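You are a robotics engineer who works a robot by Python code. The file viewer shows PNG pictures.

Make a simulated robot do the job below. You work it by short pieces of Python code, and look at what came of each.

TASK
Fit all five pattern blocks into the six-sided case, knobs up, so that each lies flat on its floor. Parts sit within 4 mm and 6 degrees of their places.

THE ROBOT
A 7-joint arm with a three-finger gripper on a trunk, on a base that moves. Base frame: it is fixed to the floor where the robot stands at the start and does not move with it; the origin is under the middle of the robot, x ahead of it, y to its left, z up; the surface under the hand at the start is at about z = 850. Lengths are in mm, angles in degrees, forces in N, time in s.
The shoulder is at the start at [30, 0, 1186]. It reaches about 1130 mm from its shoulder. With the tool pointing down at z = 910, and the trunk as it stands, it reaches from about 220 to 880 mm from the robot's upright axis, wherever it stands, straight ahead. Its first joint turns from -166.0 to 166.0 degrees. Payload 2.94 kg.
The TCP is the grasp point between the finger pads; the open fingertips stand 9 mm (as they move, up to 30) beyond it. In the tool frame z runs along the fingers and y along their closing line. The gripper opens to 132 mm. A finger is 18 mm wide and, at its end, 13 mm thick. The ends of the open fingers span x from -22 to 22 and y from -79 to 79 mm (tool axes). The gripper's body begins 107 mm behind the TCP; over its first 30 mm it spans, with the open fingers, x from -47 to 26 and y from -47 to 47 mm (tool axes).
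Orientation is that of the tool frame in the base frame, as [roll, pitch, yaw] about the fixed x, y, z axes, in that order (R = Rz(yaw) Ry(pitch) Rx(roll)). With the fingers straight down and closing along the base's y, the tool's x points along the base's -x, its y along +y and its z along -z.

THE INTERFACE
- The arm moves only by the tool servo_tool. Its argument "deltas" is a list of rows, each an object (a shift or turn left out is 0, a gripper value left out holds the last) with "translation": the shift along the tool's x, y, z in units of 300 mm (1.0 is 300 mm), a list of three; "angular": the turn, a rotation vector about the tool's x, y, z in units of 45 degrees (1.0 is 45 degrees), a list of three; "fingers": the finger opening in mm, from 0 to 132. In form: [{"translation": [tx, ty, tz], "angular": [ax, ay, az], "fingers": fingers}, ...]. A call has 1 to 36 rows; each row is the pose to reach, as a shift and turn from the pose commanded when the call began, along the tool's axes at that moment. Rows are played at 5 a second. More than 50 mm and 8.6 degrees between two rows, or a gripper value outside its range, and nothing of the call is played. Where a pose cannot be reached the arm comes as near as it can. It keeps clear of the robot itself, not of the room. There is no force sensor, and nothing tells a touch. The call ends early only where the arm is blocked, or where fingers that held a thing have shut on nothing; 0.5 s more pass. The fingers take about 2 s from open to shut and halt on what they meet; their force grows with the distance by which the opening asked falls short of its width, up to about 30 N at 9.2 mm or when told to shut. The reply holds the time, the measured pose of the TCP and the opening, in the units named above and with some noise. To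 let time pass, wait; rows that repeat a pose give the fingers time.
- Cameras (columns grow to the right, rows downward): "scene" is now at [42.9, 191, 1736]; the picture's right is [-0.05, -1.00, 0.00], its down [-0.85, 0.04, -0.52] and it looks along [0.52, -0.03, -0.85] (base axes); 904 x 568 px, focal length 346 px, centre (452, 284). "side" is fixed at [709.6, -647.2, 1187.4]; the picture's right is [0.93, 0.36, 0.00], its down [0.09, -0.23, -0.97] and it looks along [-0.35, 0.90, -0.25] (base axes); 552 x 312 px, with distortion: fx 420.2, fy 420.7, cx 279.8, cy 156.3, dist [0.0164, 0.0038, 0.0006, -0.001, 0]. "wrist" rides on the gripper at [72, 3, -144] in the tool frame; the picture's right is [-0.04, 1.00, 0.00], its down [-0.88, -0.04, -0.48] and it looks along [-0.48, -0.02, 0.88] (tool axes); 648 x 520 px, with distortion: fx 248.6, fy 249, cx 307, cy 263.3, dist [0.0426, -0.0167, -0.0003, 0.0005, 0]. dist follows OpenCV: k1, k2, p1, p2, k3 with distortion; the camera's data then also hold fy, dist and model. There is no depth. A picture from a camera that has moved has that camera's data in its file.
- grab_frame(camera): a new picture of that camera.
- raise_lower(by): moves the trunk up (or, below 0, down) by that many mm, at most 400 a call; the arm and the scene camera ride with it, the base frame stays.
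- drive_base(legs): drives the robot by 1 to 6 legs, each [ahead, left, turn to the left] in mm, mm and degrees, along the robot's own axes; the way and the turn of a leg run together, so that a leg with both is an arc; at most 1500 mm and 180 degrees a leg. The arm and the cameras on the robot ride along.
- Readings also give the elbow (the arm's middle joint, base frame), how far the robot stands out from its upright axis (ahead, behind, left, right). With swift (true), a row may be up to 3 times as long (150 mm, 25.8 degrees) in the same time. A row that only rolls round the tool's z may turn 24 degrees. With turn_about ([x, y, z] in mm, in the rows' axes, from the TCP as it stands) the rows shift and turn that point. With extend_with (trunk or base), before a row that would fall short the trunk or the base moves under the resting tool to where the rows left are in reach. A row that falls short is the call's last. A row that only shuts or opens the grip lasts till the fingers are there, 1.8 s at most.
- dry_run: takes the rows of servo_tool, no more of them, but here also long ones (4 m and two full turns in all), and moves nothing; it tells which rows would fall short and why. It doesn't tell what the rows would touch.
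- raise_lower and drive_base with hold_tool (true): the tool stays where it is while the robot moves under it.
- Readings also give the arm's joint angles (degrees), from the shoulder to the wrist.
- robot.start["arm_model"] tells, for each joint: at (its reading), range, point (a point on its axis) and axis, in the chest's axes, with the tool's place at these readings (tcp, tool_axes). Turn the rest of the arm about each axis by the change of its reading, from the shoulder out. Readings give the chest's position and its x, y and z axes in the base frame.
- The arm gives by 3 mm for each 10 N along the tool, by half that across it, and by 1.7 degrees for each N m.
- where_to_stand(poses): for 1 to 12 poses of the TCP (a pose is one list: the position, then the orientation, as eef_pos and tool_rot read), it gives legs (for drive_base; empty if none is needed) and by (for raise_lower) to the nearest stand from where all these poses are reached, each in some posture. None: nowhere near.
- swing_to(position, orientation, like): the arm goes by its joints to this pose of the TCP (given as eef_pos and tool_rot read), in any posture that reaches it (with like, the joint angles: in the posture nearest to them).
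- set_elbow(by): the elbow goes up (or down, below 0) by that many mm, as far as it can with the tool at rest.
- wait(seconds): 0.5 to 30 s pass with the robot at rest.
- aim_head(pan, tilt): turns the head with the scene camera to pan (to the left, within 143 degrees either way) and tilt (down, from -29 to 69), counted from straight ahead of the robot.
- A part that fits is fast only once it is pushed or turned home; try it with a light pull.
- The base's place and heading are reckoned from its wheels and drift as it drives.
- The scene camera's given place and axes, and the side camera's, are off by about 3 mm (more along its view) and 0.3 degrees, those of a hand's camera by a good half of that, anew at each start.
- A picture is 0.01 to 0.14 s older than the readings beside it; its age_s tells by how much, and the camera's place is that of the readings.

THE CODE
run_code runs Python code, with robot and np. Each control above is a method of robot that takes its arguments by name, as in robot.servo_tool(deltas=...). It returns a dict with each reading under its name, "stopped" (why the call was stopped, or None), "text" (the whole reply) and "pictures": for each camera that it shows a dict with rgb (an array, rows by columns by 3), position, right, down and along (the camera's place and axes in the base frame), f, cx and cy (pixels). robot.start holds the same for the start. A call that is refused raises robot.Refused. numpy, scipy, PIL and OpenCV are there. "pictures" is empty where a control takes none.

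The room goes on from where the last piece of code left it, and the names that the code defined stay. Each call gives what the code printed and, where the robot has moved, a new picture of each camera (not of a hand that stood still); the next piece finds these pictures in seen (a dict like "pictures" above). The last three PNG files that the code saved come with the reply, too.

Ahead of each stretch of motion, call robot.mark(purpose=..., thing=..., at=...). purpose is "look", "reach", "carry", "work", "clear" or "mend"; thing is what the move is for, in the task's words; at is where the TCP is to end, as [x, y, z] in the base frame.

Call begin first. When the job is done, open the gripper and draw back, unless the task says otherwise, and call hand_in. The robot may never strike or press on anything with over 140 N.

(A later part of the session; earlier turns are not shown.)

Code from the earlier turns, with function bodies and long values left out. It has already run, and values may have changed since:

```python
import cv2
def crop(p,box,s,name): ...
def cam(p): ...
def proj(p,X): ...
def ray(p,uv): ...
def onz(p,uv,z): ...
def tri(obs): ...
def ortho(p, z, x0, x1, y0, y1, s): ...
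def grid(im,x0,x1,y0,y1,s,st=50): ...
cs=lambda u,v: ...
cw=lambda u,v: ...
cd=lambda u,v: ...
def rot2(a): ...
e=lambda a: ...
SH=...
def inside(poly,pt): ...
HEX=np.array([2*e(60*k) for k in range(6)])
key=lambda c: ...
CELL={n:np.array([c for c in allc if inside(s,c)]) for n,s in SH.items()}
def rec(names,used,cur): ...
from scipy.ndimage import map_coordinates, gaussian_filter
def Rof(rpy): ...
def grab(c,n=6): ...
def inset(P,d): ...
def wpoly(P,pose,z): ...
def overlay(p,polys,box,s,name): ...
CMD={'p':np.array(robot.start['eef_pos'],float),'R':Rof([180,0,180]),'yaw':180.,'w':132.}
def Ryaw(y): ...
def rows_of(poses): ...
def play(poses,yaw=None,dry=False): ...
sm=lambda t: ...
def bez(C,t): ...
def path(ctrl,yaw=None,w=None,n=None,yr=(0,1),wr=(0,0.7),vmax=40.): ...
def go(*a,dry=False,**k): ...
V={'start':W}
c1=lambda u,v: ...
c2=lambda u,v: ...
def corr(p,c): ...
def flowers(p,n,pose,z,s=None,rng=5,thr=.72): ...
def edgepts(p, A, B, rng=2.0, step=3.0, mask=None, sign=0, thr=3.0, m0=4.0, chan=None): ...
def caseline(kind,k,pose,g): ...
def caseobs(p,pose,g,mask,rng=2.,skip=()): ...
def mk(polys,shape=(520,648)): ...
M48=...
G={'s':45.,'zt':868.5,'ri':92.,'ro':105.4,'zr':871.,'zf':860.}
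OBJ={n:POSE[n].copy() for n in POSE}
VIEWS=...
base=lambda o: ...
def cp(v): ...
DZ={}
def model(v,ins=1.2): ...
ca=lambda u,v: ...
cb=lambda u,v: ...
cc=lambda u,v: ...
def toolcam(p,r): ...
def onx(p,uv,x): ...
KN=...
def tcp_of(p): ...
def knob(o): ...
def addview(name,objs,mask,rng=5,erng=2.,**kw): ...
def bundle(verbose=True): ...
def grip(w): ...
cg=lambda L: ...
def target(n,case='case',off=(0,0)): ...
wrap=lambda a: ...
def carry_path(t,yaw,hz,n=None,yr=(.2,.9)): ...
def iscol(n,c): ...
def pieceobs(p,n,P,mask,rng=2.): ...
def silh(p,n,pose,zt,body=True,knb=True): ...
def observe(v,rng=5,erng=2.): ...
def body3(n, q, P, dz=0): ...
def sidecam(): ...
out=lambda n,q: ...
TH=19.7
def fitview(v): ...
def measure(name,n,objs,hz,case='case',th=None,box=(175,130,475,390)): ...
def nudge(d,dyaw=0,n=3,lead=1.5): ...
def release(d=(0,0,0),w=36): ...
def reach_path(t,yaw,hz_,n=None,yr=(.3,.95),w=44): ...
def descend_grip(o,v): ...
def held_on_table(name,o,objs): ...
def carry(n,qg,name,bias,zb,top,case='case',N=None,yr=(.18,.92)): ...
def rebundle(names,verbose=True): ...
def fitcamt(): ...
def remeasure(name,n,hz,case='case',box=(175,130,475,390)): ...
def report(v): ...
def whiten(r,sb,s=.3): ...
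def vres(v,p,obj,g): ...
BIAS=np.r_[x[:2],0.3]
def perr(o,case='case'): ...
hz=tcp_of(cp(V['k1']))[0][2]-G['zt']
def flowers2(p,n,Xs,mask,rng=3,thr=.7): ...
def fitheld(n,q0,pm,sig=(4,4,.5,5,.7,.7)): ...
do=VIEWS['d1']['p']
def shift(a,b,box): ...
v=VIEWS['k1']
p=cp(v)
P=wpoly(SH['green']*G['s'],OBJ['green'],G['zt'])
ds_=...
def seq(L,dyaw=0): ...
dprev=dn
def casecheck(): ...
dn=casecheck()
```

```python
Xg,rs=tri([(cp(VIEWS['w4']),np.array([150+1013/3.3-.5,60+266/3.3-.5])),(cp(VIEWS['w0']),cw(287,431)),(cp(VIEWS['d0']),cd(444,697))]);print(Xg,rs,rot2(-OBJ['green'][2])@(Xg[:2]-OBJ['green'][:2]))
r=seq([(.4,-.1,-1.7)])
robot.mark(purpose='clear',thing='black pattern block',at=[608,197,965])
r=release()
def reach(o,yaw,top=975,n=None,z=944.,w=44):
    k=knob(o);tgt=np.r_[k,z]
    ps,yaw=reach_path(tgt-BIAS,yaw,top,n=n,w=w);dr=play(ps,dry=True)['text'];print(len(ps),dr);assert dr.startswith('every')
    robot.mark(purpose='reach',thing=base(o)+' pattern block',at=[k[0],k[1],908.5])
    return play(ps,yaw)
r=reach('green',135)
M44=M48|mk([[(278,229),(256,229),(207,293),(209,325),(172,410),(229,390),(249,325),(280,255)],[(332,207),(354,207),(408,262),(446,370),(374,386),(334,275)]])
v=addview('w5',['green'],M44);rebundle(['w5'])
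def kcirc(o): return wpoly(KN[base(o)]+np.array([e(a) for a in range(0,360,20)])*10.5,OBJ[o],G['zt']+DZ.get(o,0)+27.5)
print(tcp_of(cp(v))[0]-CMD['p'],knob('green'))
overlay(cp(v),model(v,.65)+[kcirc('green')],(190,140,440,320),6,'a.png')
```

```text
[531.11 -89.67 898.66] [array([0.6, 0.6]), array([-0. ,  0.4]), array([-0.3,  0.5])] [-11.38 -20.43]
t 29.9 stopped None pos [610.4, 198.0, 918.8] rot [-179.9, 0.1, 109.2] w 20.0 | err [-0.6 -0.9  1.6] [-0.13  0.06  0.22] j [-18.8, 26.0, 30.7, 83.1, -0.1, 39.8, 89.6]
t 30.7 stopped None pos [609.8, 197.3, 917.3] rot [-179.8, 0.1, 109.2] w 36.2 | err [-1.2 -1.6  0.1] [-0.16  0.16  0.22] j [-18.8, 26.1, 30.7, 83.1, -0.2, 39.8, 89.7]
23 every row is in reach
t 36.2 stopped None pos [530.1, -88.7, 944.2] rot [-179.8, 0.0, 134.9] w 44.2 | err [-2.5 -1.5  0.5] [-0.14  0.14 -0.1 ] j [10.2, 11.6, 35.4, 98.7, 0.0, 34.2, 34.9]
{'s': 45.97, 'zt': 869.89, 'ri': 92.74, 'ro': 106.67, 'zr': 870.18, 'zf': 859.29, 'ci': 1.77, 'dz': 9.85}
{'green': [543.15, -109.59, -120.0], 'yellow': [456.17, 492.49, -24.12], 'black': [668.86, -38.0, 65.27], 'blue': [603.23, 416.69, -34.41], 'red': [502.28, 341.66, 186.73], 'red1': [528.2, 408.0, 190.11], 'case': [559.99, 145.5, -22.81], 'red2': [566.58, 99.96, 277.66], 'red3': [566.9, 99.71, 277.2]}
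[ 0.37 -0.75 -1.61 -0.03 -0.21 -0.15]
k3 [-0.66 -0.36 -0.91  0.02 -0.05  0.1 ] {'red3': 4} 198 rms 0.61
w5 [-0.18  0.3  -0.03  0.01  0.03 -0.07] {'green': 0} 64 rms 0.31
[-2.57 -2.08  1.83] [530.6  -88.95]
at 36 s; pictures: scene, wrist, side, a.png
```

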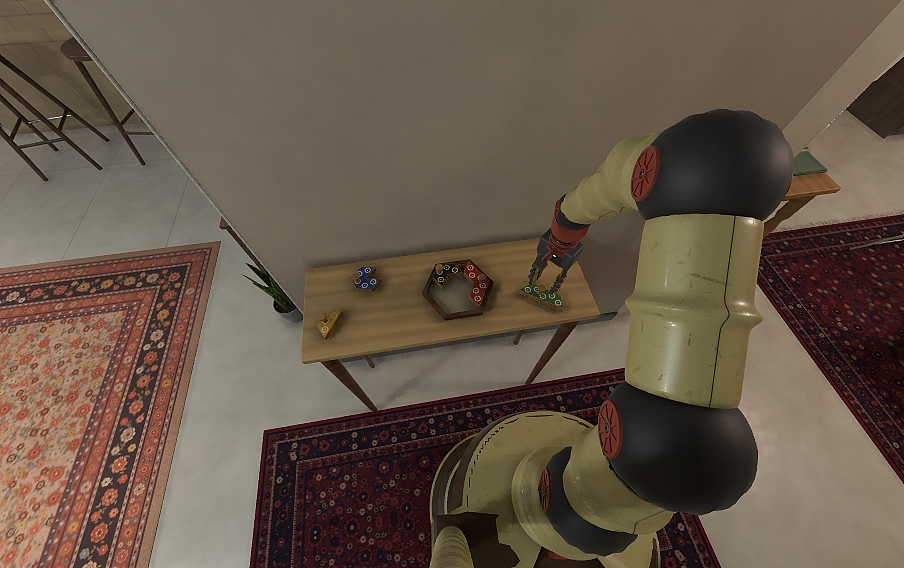

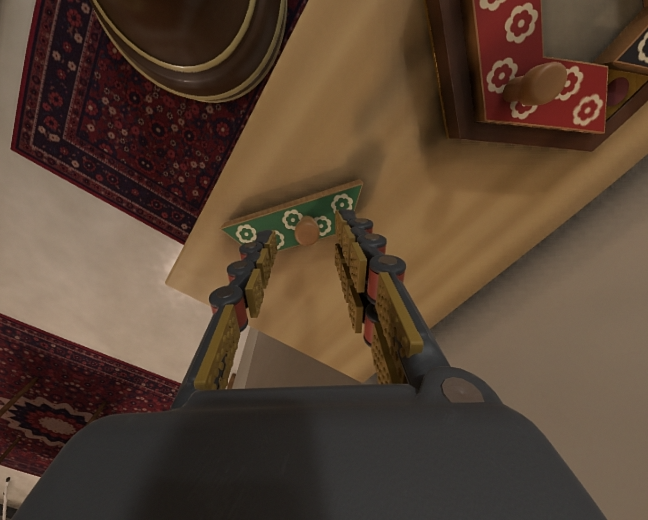

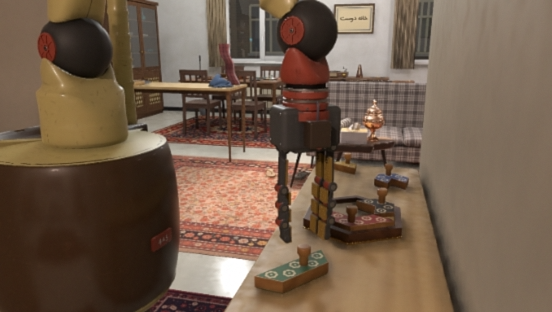

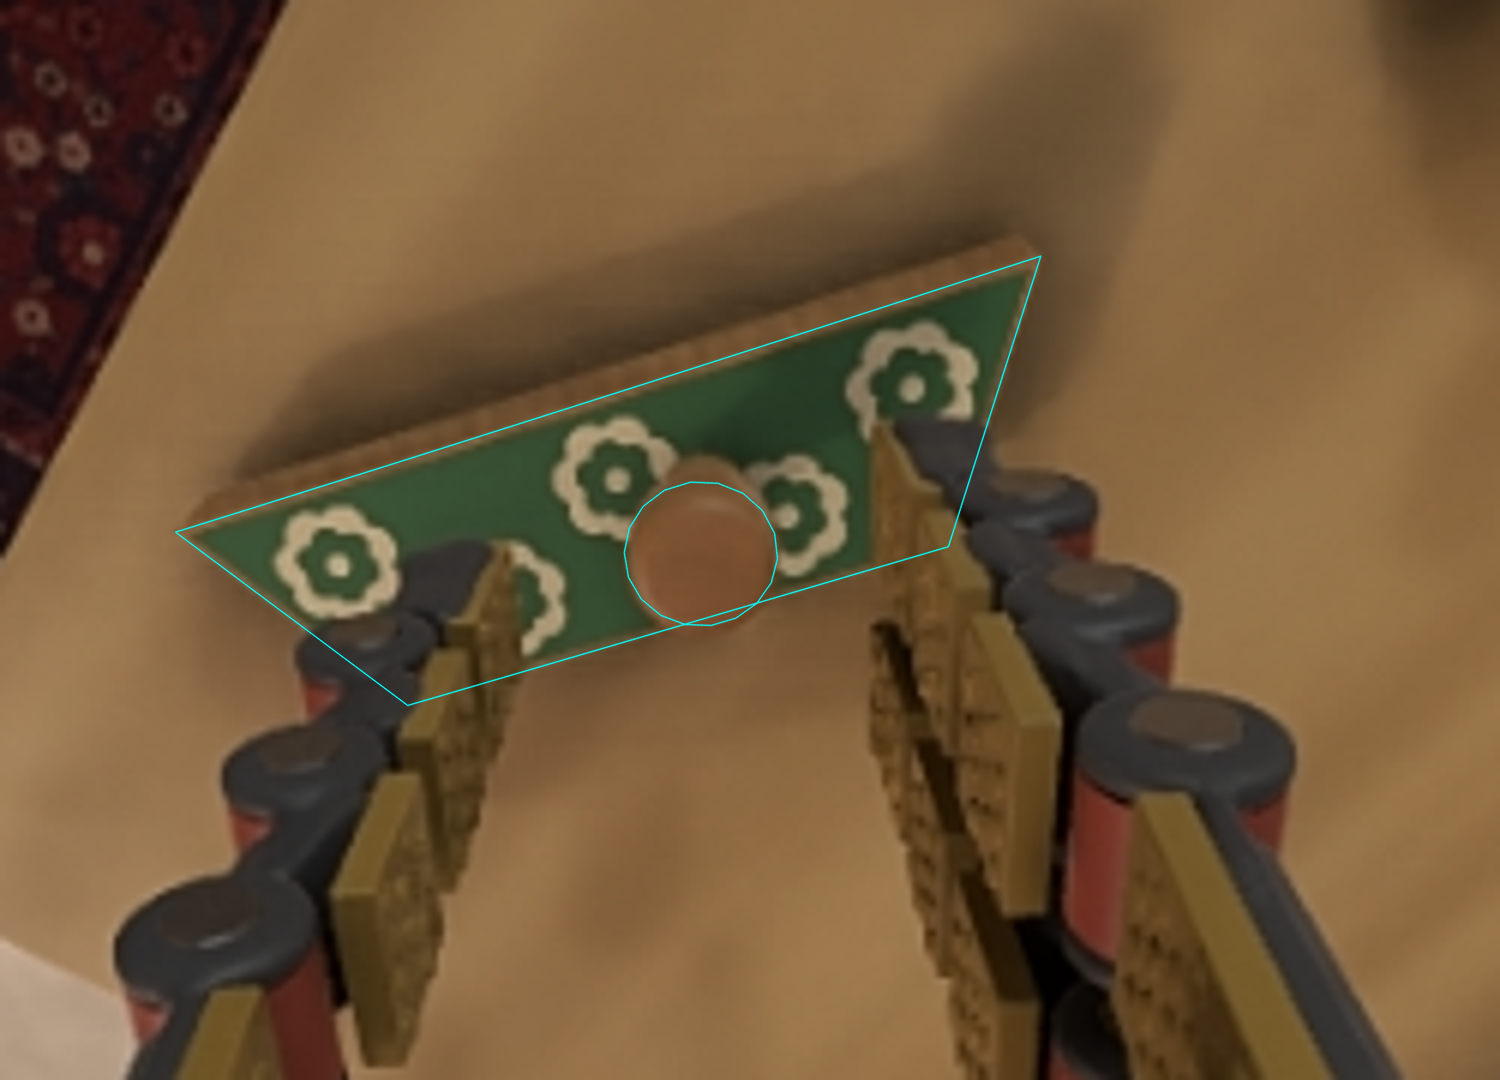

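```python
KN['green']=np.array([-11.5,-20.2])
def observe(v,rng=5,erng=2.):
    p=cp(v);v['fl']={};v['ce']=[];v['pe']={}
    m=np.zeros(p['rgb'].shape[:2],np.uint8) if v['mask'] is None else v['mask'].copy()
    if 'held' in v: m|=silh(p,*v['held'])
    m[:3]=1;m[-3:]=1;m[:,:3]=1;m[:,-3:]=1
    mc=m.copy()
    for o in v['objs']:
        if base(o)!='case':
            m|=silh(p,base(o),OBJ[o],G['zt']+DZ.get(o,0),body=False);mc|=silh(p,base(o),OBJ[o],G['zt']+DZ.get(o,0))
    for o in v['objs']:
        if base(o)=='case': v['ce']=caseobs(p,OBJ[o],G,mc,erng,v.get('skip',()));v['co']=o
        else:
            z=G['zt']+DZ.get(o,0);dv=np.r_[OBJ[o][:2],z]-p['position']
            if dv@p['along']/np.linalg.norm(dv)<.45: continue
            if v['cam']=='wrist':
                Xs=wpoly(CELL[base(o)]*G['s'],OBJ[o],z)
                F=flowers2(p,base(o),Xs,cv2.erode(m,np.ones((5,5),np.uint8)),rng=rng,thr=.66)
                ring=np.c_[np.array([e(a) for a in range(0,360,45)])*11,np.zeros(8)]
                okk=lambda X:(proj(p,X+ring)>0).all() and (proj(p,X+ring)<[647,519]).all()
                v['fl'][o]=[f for f in F if okk(Xs[f[0]])]
                v['pe'][o]=pieceobs(p,base(o),wpoly(inset(SH[base(o)]*G['s'],G['ci']),OBJ[o],z),m,erng)
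            else: v['fl'][o]=[f for f in flowers(p,base(o),OBJ[o],z,rng=rng) if not m[int(f[1][1]),int(f[1][0])]]
OBJ['black2']=target('black')+np.array([.8,1,0]);DZ['black2']=G['dz']
v['objs']=['green','red3','black2','case'];observe(v,3,2)
VIEWS['k4']=V['k4']
for nm,c in(('s2','scene'),):
    u=dict(p=grab(c,10),cam=c,objs=['red3','black2','blue','yellow','case'],mask=None,c=np.zeros(6));VIEWS[nm]=u;observe(u,4,1.5)
rebundle(list(VIEWS));print(perr('red3'),perr('black2'));report(v)
overlay(cp(v),model(v,.65),(410,0,648,170),6,'b.png')
r=descend_grip('green',v)
qg,hz=held_on_table('g1','green',['red3','black2','case'])
```

```text
{'s': 46.01, 'zt': 869.97, 'ri': 92.74, 'ro': 106.67, 'zr': 870.31, 'zf': 859.38, 'ci': 1.79, 'dz': 9.9}
{'green': [543.07, -109.73, -119.98], 'yellow': [456.13, 492.52, -24.13], 'black': [668.77, -38.16, 65.27], 'blue': [603.26, 416.66, -34.44], 'red': [502.28, 341.58, 186.69], 'red1': [528.13, 408.05, 190.1], 'case': [559.94, 145.4, -22.81], 'red2': [566.51, 99.86, 277.67], 'red3': [566.89, 99.62, 277.22], 'black2': [597.69, 174.07, 276.76]}
[ 0.41 -0.91 -1.73 -0.02 -0.2  -0.14]
k4 [ 0.12 -1.06 -0.    0.04 -0.04  0.07] {'red3': 4} 206 rms 0.62
s2 [0.05 0.06 0.16 0.02 0.   0.02] {'red3': 4, 'black2': 2, 'blue': 3, 'yellow': 2} 104 rms 0.73
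[ 1.22 -0.13  0.03] [ 1.28  0.78 -0.42]
ot0 n13 0.09±0.07 | red30 [0.02 0.1 ] | red35 [ 0.02 -0.04]
move [  1.26  -0.33 -36.07]
t 38.4 stopped None pos [531.5, -89.3, 908.5] rot [-179.7, -0.2, 134.9] w 19.4 | err [-2.3 -1.7  0.9] [-0.07  0.35 -0.1 ] j [10.2, 14.9, 37.1, 97.3, -0.2, 30.8, 34.9]
view [ 0.66 -0.39  0.83 -0.    0.06 -0.01] (np.float64(0.4546848116196935), 38, array([0.41, 0.43, 0.47, 0.09, 0.08, 0.08])) tcp [532.15 -89.89 908.25] bias [-1.69 -2.32  0.61]
held green [ 531.5   -89.11  869.98 -120.01    0.03   -0.41] sd [0.11 0.21 0.26 0.13 0.43 0.49] rms 0.58 1 [(0, 46), (1, 12), (3, 11)]
before [531.33 -89.67] -119.98437033020619 hz 38.26740720198268
at 38 s; pictures: scene, wrist, side, b.png, a.png
```

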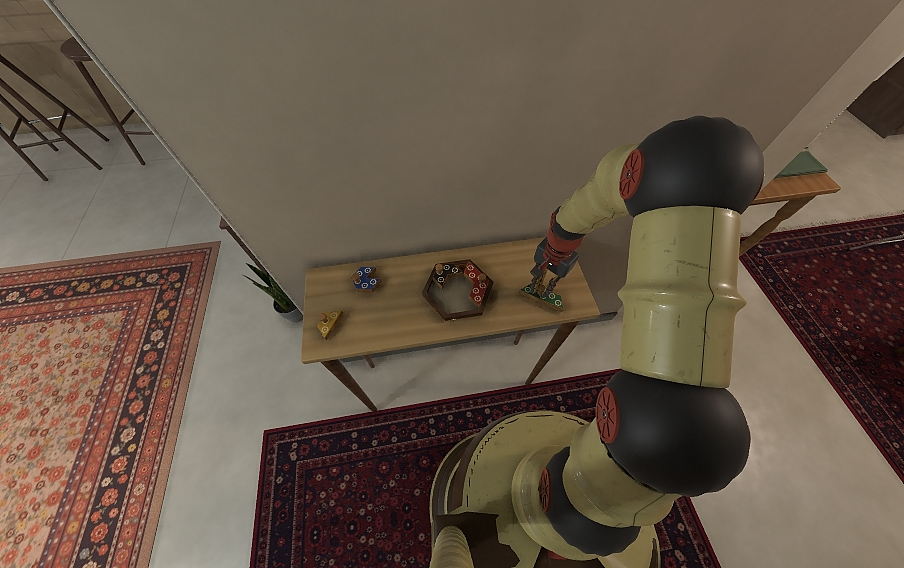

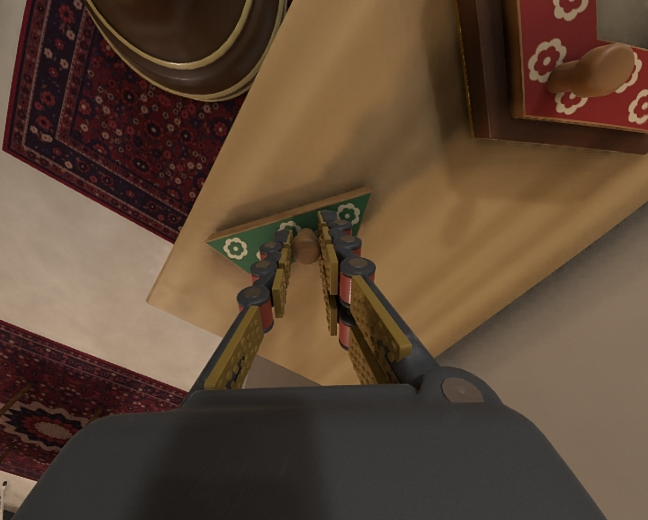

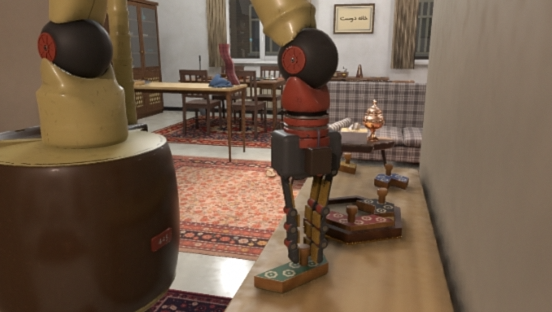

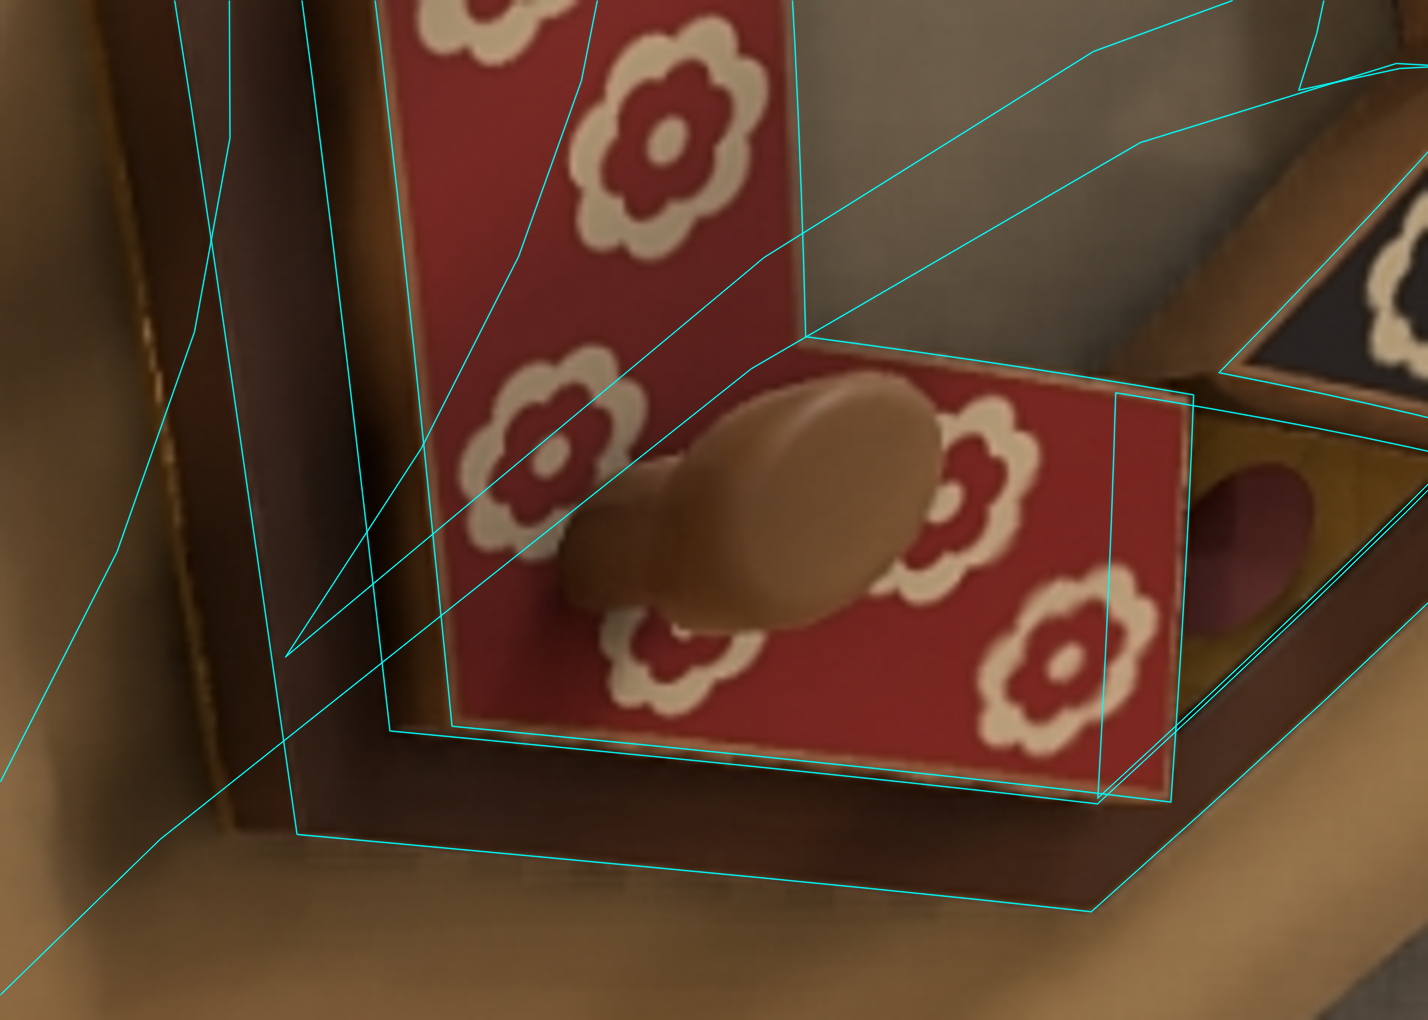

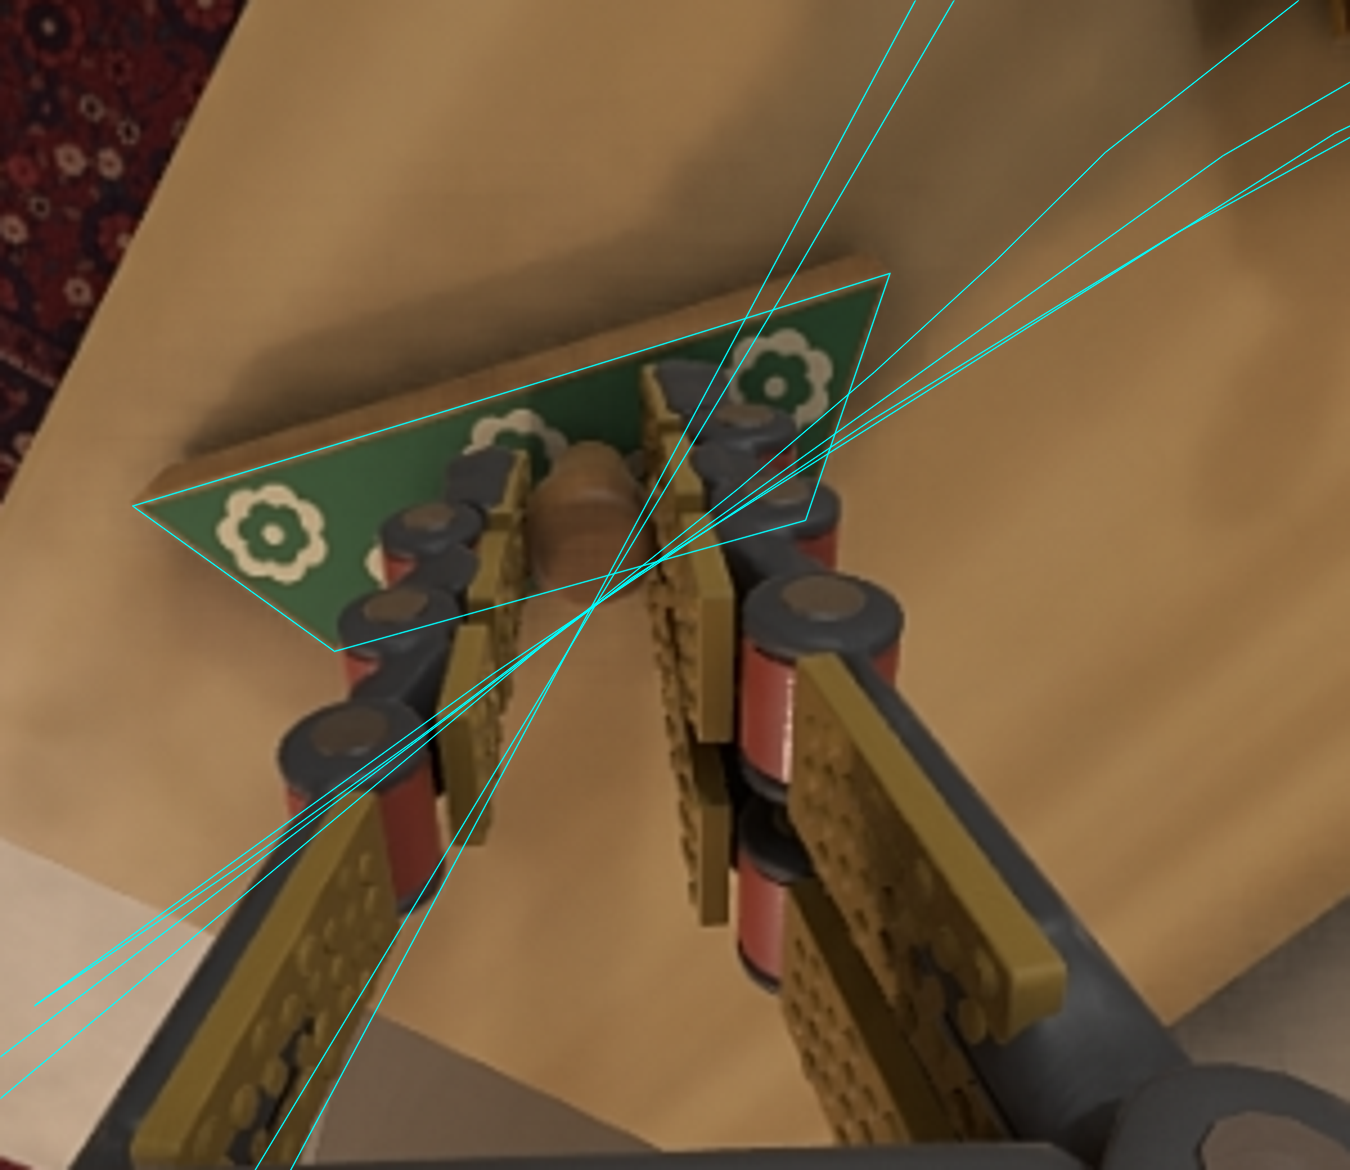

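```python
def proj(p,X):
    R,C,K,d=cam(p); X=np.asarray(X,float); sh=X.shape[:-1]
    Y=(X.reshape(-1,3)-C)@R.T;Z=np.maximum(Y[:,2],5)
    x=Y[:,0]/Z; y=Y[:,1]/Z; r2=np.minimum(x*x+y*y,3.2)
    rad=1+d[0]*r2+d[1]*r2**2
    xd=x*rad+2*d[2]*x*y+d[3]*(r2+2*x*x); yd=y*rad+d[2]*(r2+2*y*y)+2*d[3]*x*y
    return np.stack([K[0,0]*xd+K[0,2],K[1,1]*yd+K[1,2]],-1).reshape(sh+(2,))
def dense(P): return np.concatenate([np.linspace(P[i-1],P[i],40) for i in range(len(P))])
def pdist(A,B):
    f=lambda A,B:min(-cv2.pointPolygonTest((B-B[0]).astype(np.float32),tuple(map(float,a-B[0])),True) for a in dense(A))
    return min(f(A,B),f(B,A))
def clearance(n,qg,tc,ps,bias,others,case='case'):
    y0=CMD['yaw'];out=[]
    obst=[(o,wpoly(inset(SH[base(o)]*46,.65),OBJ[o],0)[:,:2],G['zt']+DZ.get(o,0)) for o in others]+[(o+'K',kcirc(o)[:,:2],G['zt']+DZ.get(o,0)+30) for o in others]+[('rim',wpoly(HEX/2*G['ro'],OBJ[case],0)[:,:2],G['zr'])]
    for p_,R_,_ in ps:
        dy=np.degrees(np.arctan2(R_[1,0],R_[0,0]))-y0;t=p_+bias
        q=np.r_[t[:2]+rot2(dy)@(qg[:2]-tc[:2]),t[2]-tc[2]+qg[2],qg[3]+dy,0,0];P=body3(n,q,inset(SH[n]*46,.65))[:,:2]
        c=[(round(max(pdist(P,B),q[2]-TH-z),1),o) for o,B,z in obst];out.append('%.0f:%.1f%s'%((t[2],)+min(c)))
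    print(' '.join(out))
def plan_carry(n,qg,name,zb,top,others,off=(0,0),dth=0,case='case',N=None,yr=(.15,.85),bias=None):
    bias=BIAS if bias is None else np.array(bias)
    tc=tcp_of(cp(V[name]))[0];T=target(n,case,off);kt=T[:2]+rot2(T[2])@KN[n];dy=wrap(T[2]+dth-qg[3])
    t=np.r_[kt+rot2(dy)@(tc[:2]-qg[:2]),zb+TH+tc[2]-qg[2]]
    ps,yaw=carry_path(t-bias,CMD['yaw']+dy,top,n=N,yr=yr)
    print(len(ps),'yaw',yaw,t,play(ps,dry=True)['text']);clearance(n,qg,tc,ps,bias,others,case)
    return ps,yaw,kt
BIAS=np.array([-2.05,-1.95,1.3])
ps,yaw,kt=plan_carry('green',qg,'g1',875,990,['red3','black2'],off=2*e(150),dth=.2)
```

```text
36 yaw 292.39502032159226 [513.31 188.4  932.97] every row is in reach
909:76.3rim 911:76.3rim 913:76.3rim 916:76.3rim 920:76.2rim 925:76.1rim 931:76.0rim 937:75.9rim 945:75.4rim 952:74.3rim 960:72.6rim 968:69.9rim 975:65.4rim 981:52.3rim 986:50.5red3 989:48.6red3K 992:39.1red3K 993:25.1red3K 993:24.8red3K 991:23.3red3K 988:20.6red3K 985:24.8red3K 980:33.3black2K 975:24.0black2K 969:12.8black2K 963:4.1black2K 958:6.6black2K 952:12.2black2K 947:9.6black2 943:5.4black2 940:3.2black2 937:3.3black2 935:3.3black2 934:3.3black2 933:3.3black2 933:3.3black2
at 38 s; pictures: scene, wrist, side
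```

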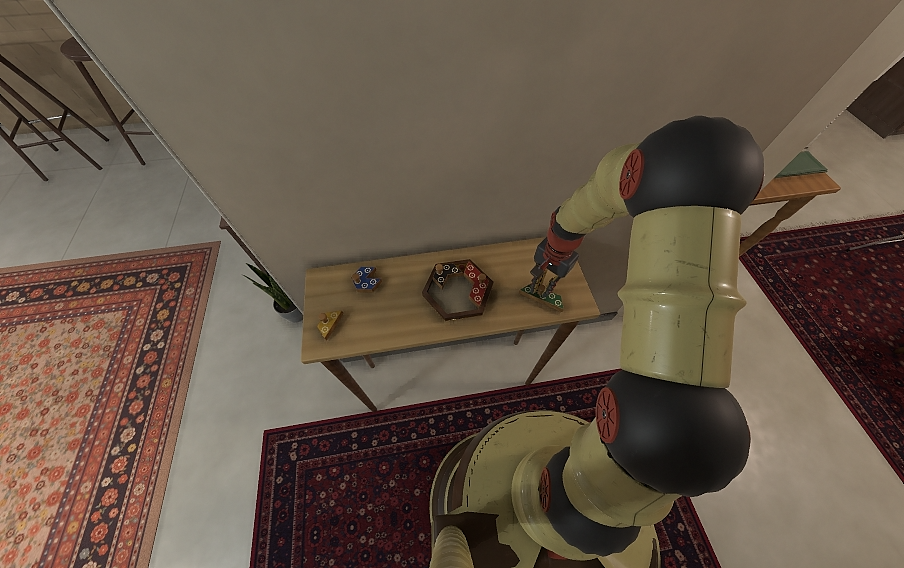

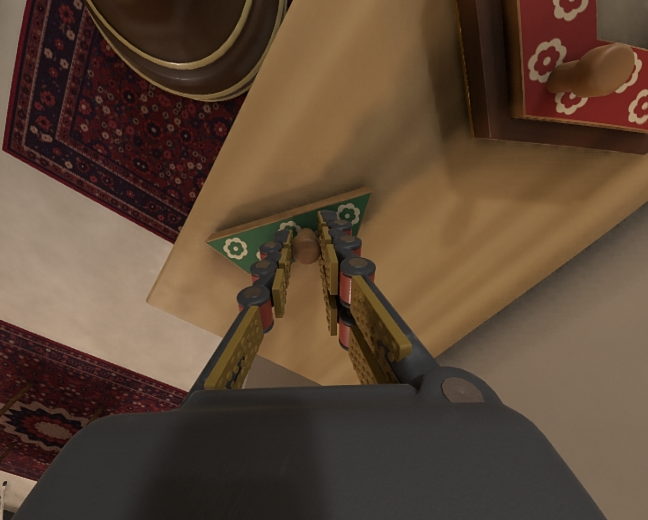

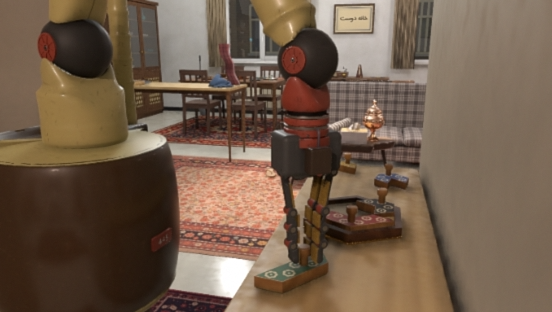

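```python
ps,yaw,kt=plan_carry('green',qg,'g1',875,998,['red3','black2'],off=2*e(150),dth=.2,yr=(.07,.77),N=36)
robot.mark(purpose='carry',thing='green pattern block',at=[515,185,918.])
r=play(ps,yaw)
q,err=measure('g2','green',['red3','black2','case'],hz,box=(130,0,480,330))
VIEWS['g2']=V['g2'];V['g2']['objs']+=['yellow','blue'];observe(V['g2'],3,1.5);rebundle(['g2','w5']);print(perr('red3'),perr('black2'));report(V['g2'])
q,err=remeasure('g2','green',hz,box=(130,0,480,330));print('case frame',rot2(-OBJ['case'][2])@err[:2])
```

```text
36 yaw 292.39502032159226 [513.31 188.4  932.97] every row is in reach
909:76.3rim 911:76.3rim 913:76.3rim 916:76.6rim 920:77.3rim 925:78.4rim 932:80.1rim 939:82.5rim 947:85.5rim 956:88.2rim 964:84.3rim 972:77.9rim 980:69.3rim 986:58.3rim 992:58.7red3 996:58.1red3K 999:37.2red3K 1000:32.1red3K 1000:31.8red3K 998:30.0red3K 995:26.9red3K 991:37.6black2K 985:22.2black2K 979:11.6black2K 973:6.3black2K 966:11.6black2K 960:15.9black2K 954:16.2black2 949:10.8black2 944:6.2black2 940:3.2black2 937:3.3black2 935:3.3black2 934:3.3black2 933:3.3black2 933:3.3black2
t 45.7 stopped None pos [512.7, 190.1, 930.7] rot [-180.0, 0.1, -67.8] w 19.4 | err [-2.7 -0.3 -1. ] [ 0.09  0.04 -0.2 ] j [-21.2, 13.6, 35.7, 96.8, 0.3, 33.6, -91.3]
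view [ 0.71  1.56 -0.29  0.   -0.04 -0.12] (np.float64(0.6157724632615967), 216, array([0.24, 0.19, 0.13, 0.06, 0.06, 0.04])) {'red3': 5, 'black2': 3}
tcp [512.7  190.05 932.79] bias [-2.66 -0.3   1.12]
held green [512.76 189.56 894.03  37.13   0.03   0.79] sd [0.19 0.22 0.45 0.21 0.55 0.71] rms 0.6 1 [(0, 45), (1, 12), (3, 10)]
ERR [-2.07  3.72 -0.06] bottom over rim 4.0 over floor 15.0
{'s': 45.98, 'zt': 869.94, 'ri': 92.61, 'ro': 106.52, 'zr': 870.35, 'zf': 859.4, 'ci': 1.79, 'dz': 9.87}
{'green': [543.25, -109.55, -120.0], 'yellow': [456.54, 492.43, -24.16], 'black': [668.89, -38.02, 65.26], 'blue': [603.59, 416.51, -34.55], 'red': [502.63, 341.51, 186.67], 'red1': [528.49, 407.95, 190.08], 'case': [560.12, 145.41, -22.8], 'red2': [566.7, 99.89, 277.65], 'red3': [567.09, 99.39, 277.16], 'black2': [597.86, 173.97, 277.01]}
[ 0.44 -0.62 -1.5  -0.03 -0.21 -0.16]
s2 [ 0.11  0.03 -0.09  0.02 -0.    0.02] {'red3': 4, 'black2': 2, 'blue': 3, 'yellow': 2} 104 rms 0.73
g2 [ 0.76  1.11 -0.41 -0.03  0.01 -0.06] {'red3': 5, 'black2': 3, 'yellow': 0, 'blue': 4} 274 rms 0.66
[ 1.19 -0.41 -0.04] [ 1.19  0.72 -0.18]
ot0 n33 0.03±0.11 | ot1 n6 -0.06±0.05 | ib3 n15 -0.84±0.19 | ot3 n32 -0.08±0.06 | ot4 n19 -0.16±0.57 | ot5 n6 -0.24±0.07 | red30 [ 0.01 -0.01] | red31 [-0.05 -0.04] | red32 [ 0.02 -0.01] | red33 [-0.04 -0.03] | red35 [0.15 0.01] | black21 [-0.06 -0.01] | black22 [-0.03  0.04] | black23 [0.02 0.09] | blue1 [-0.06  0.06] | blue2 [-0.05 -0.09] | blue3 [ 0.04 -0.03] | blue4 [ 0.02 -0.02]
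held green [512.92 189.33 893.87  37.13   0.03   0.72] sd [0.18 0.22 0.43 0.2  0.54 0.68] rms 0.59 1 [(0, 45), (1, 12), (3, 10)]
ERR [-2.1   3.52 -0.07] bottom over rim 3.8 top over seated 14.1
case frame [-3.3   2.43]
at 46 s; pictures: scene, wrist, side, a.png, b.png
```

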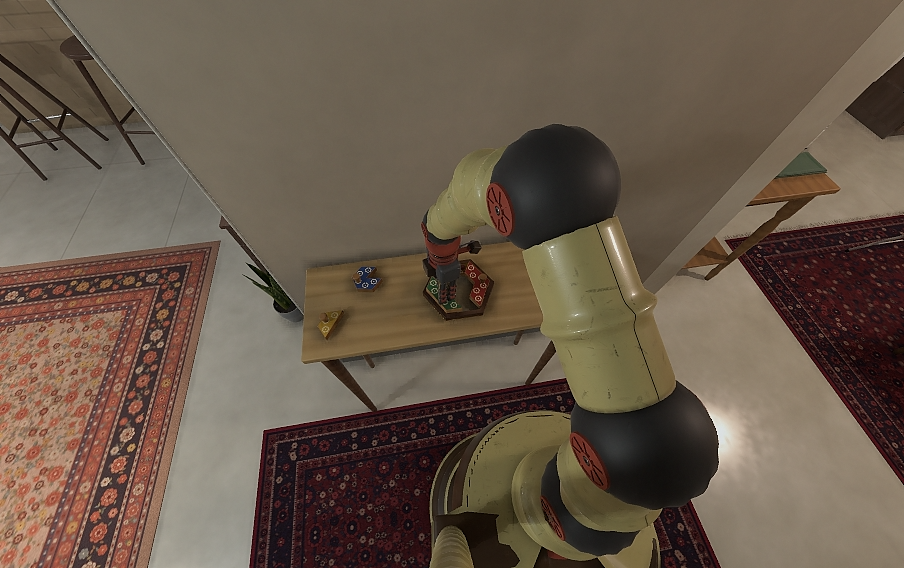

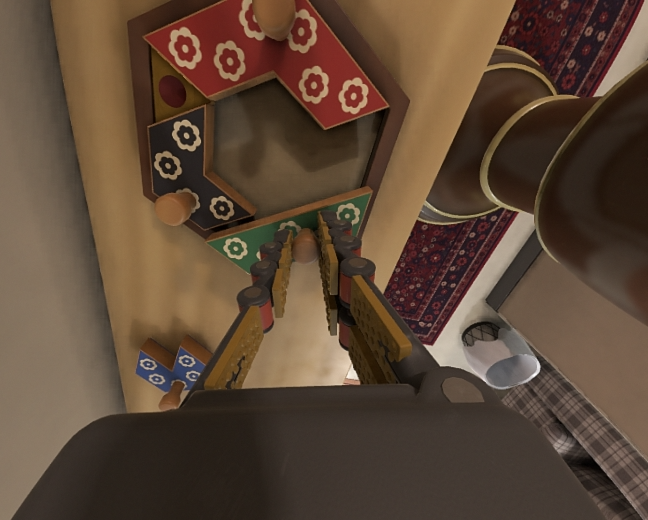

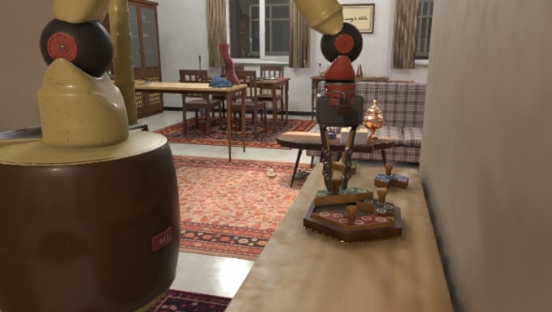

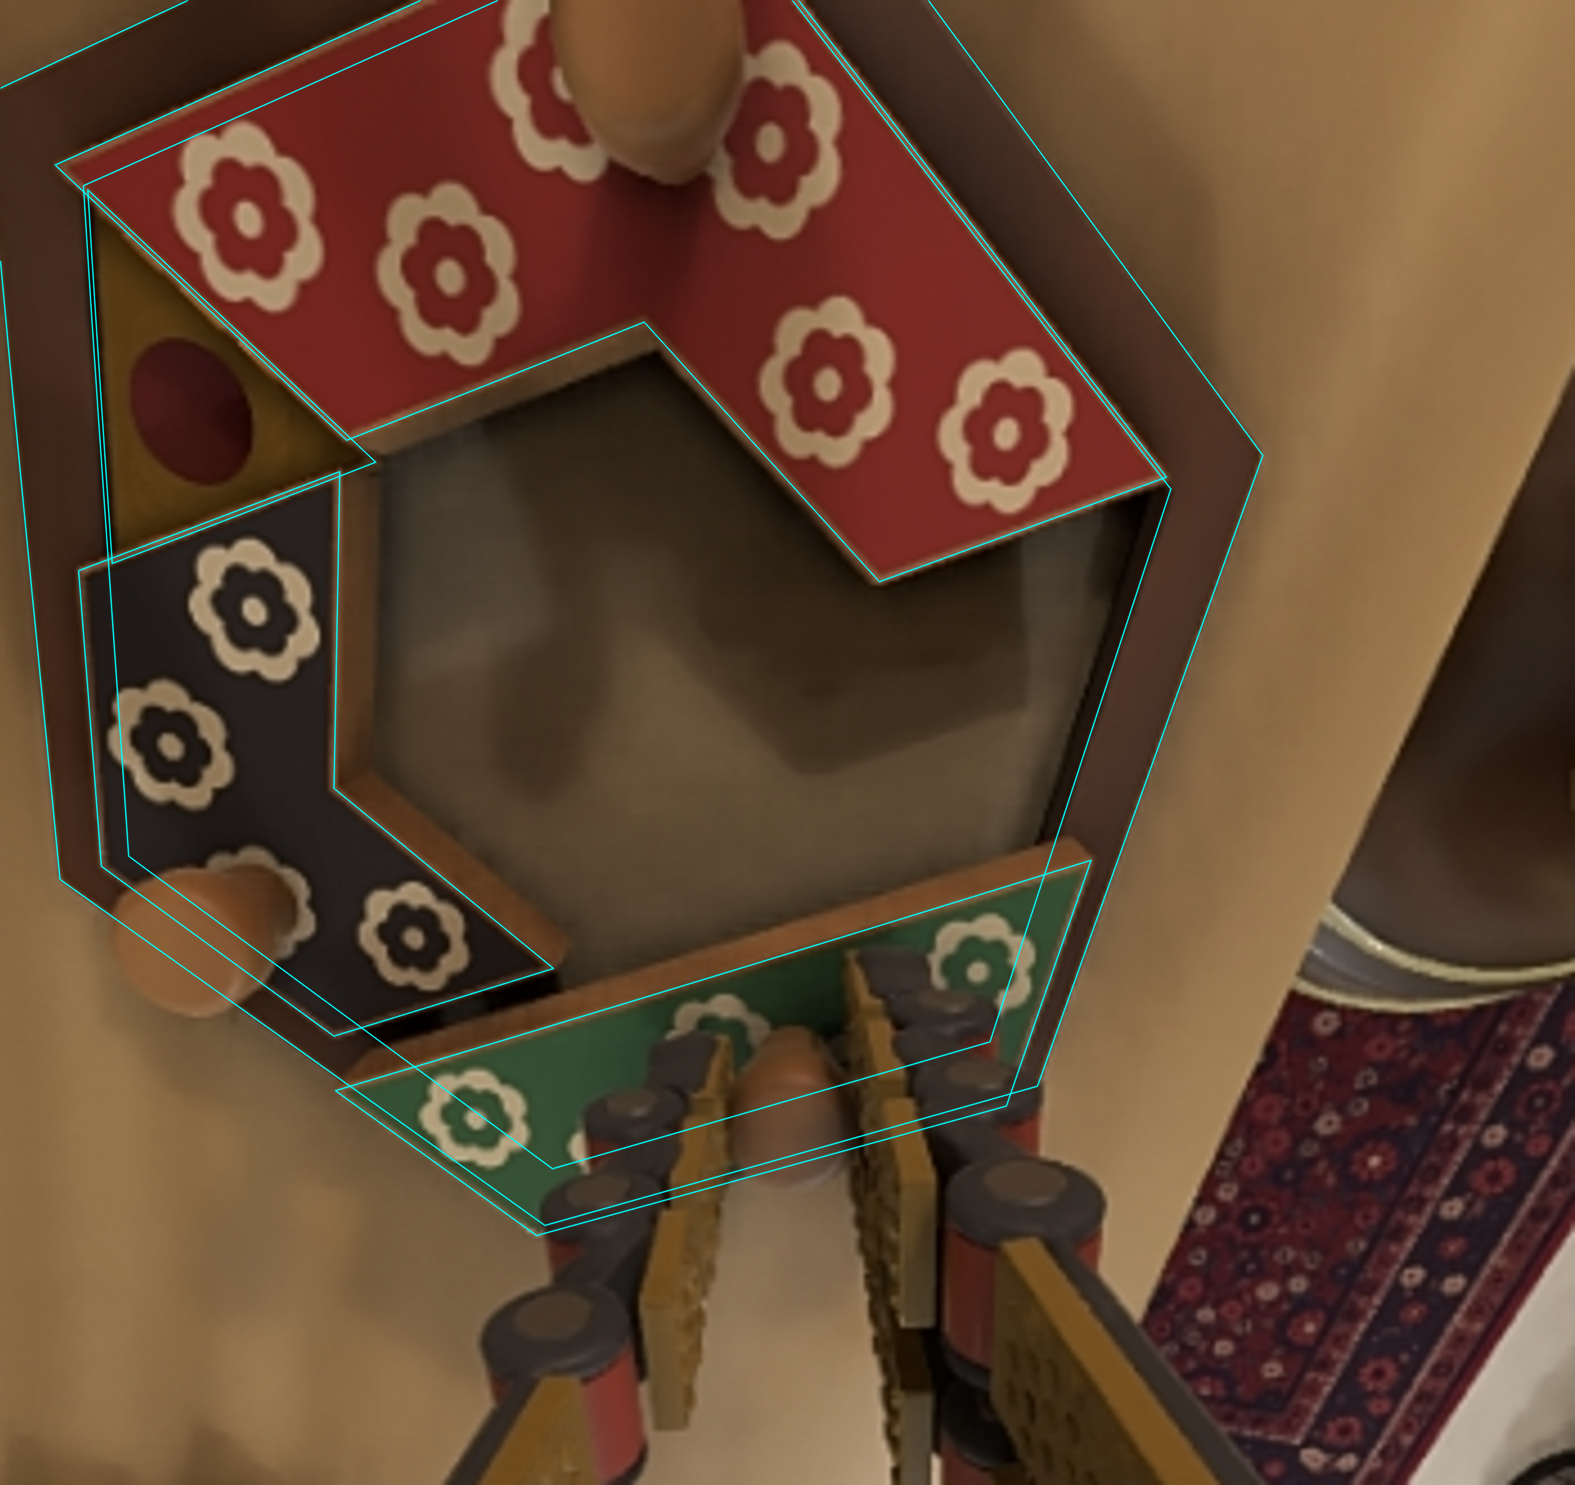

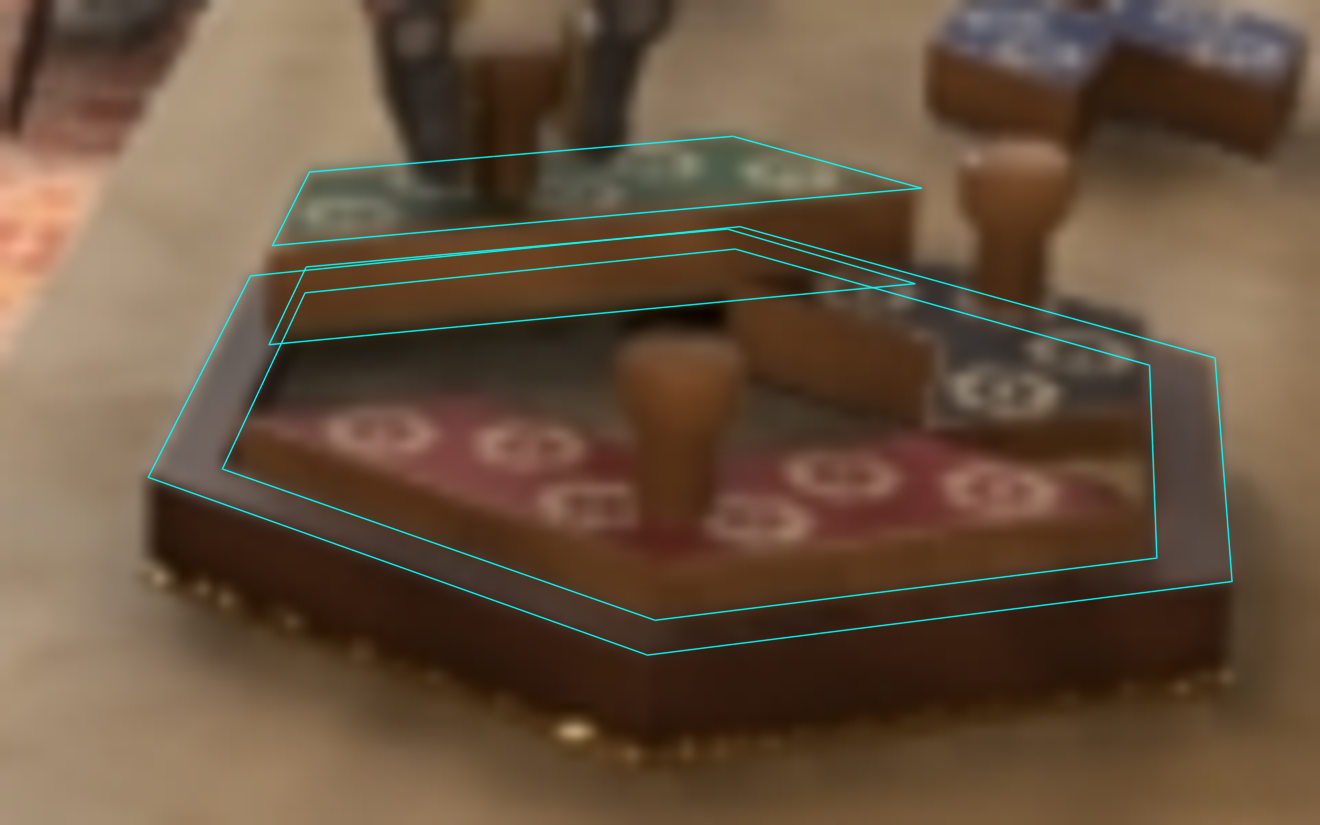

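```python
r=nudge([2.2,-3.2,-1.5],0.2,n=2,lead=1)
q,err=measure('g3','green',['red3','black2','blue','case'],hz,box=(130,0,480,330));print('outward, along',rot2(-OBJ['case'][2]-150)@err[:2])
```

```text
t 46.4 stopped None pos [513.9, 186.4, 929.1] rot [-180.0, 0.2, -67.8] w 19.4 | err [-3.7 -0.8 -1.1] [ 0.18  0.08 -0.4 ] j [-20.8, 13.8, 35.8, 96.7, 0.4, 33.4, -91.9]
view [ 0.91 -1.   -0.23  0.01  0.06 -0.03] (np.float64(0.5687668407619172), 299, array([0.2 , 0.1 , 0.1 , 0.03, 0.05, 0.03])) {'red3': 5, 'black2': 3, 'blue': 3}
tcp [514.36 186.2  930.66] bias [-3.2  -0.96  0.49]
held green [514.51 185.68 892.05  37.29  -0.25   1.09] sd [0.21 0.22 0.44 0.22 0.56 0.8 ] rms 0.66 1 [(0, 46), (1, 12), (3, 10)]
ERR [-0.52 -0.13  0.09] bottom over rim 2.0 over floor 12.9
outward, along [0.21 0.49]
at 46 s; pictures: scene, wrist, side, a.png, b.png
```

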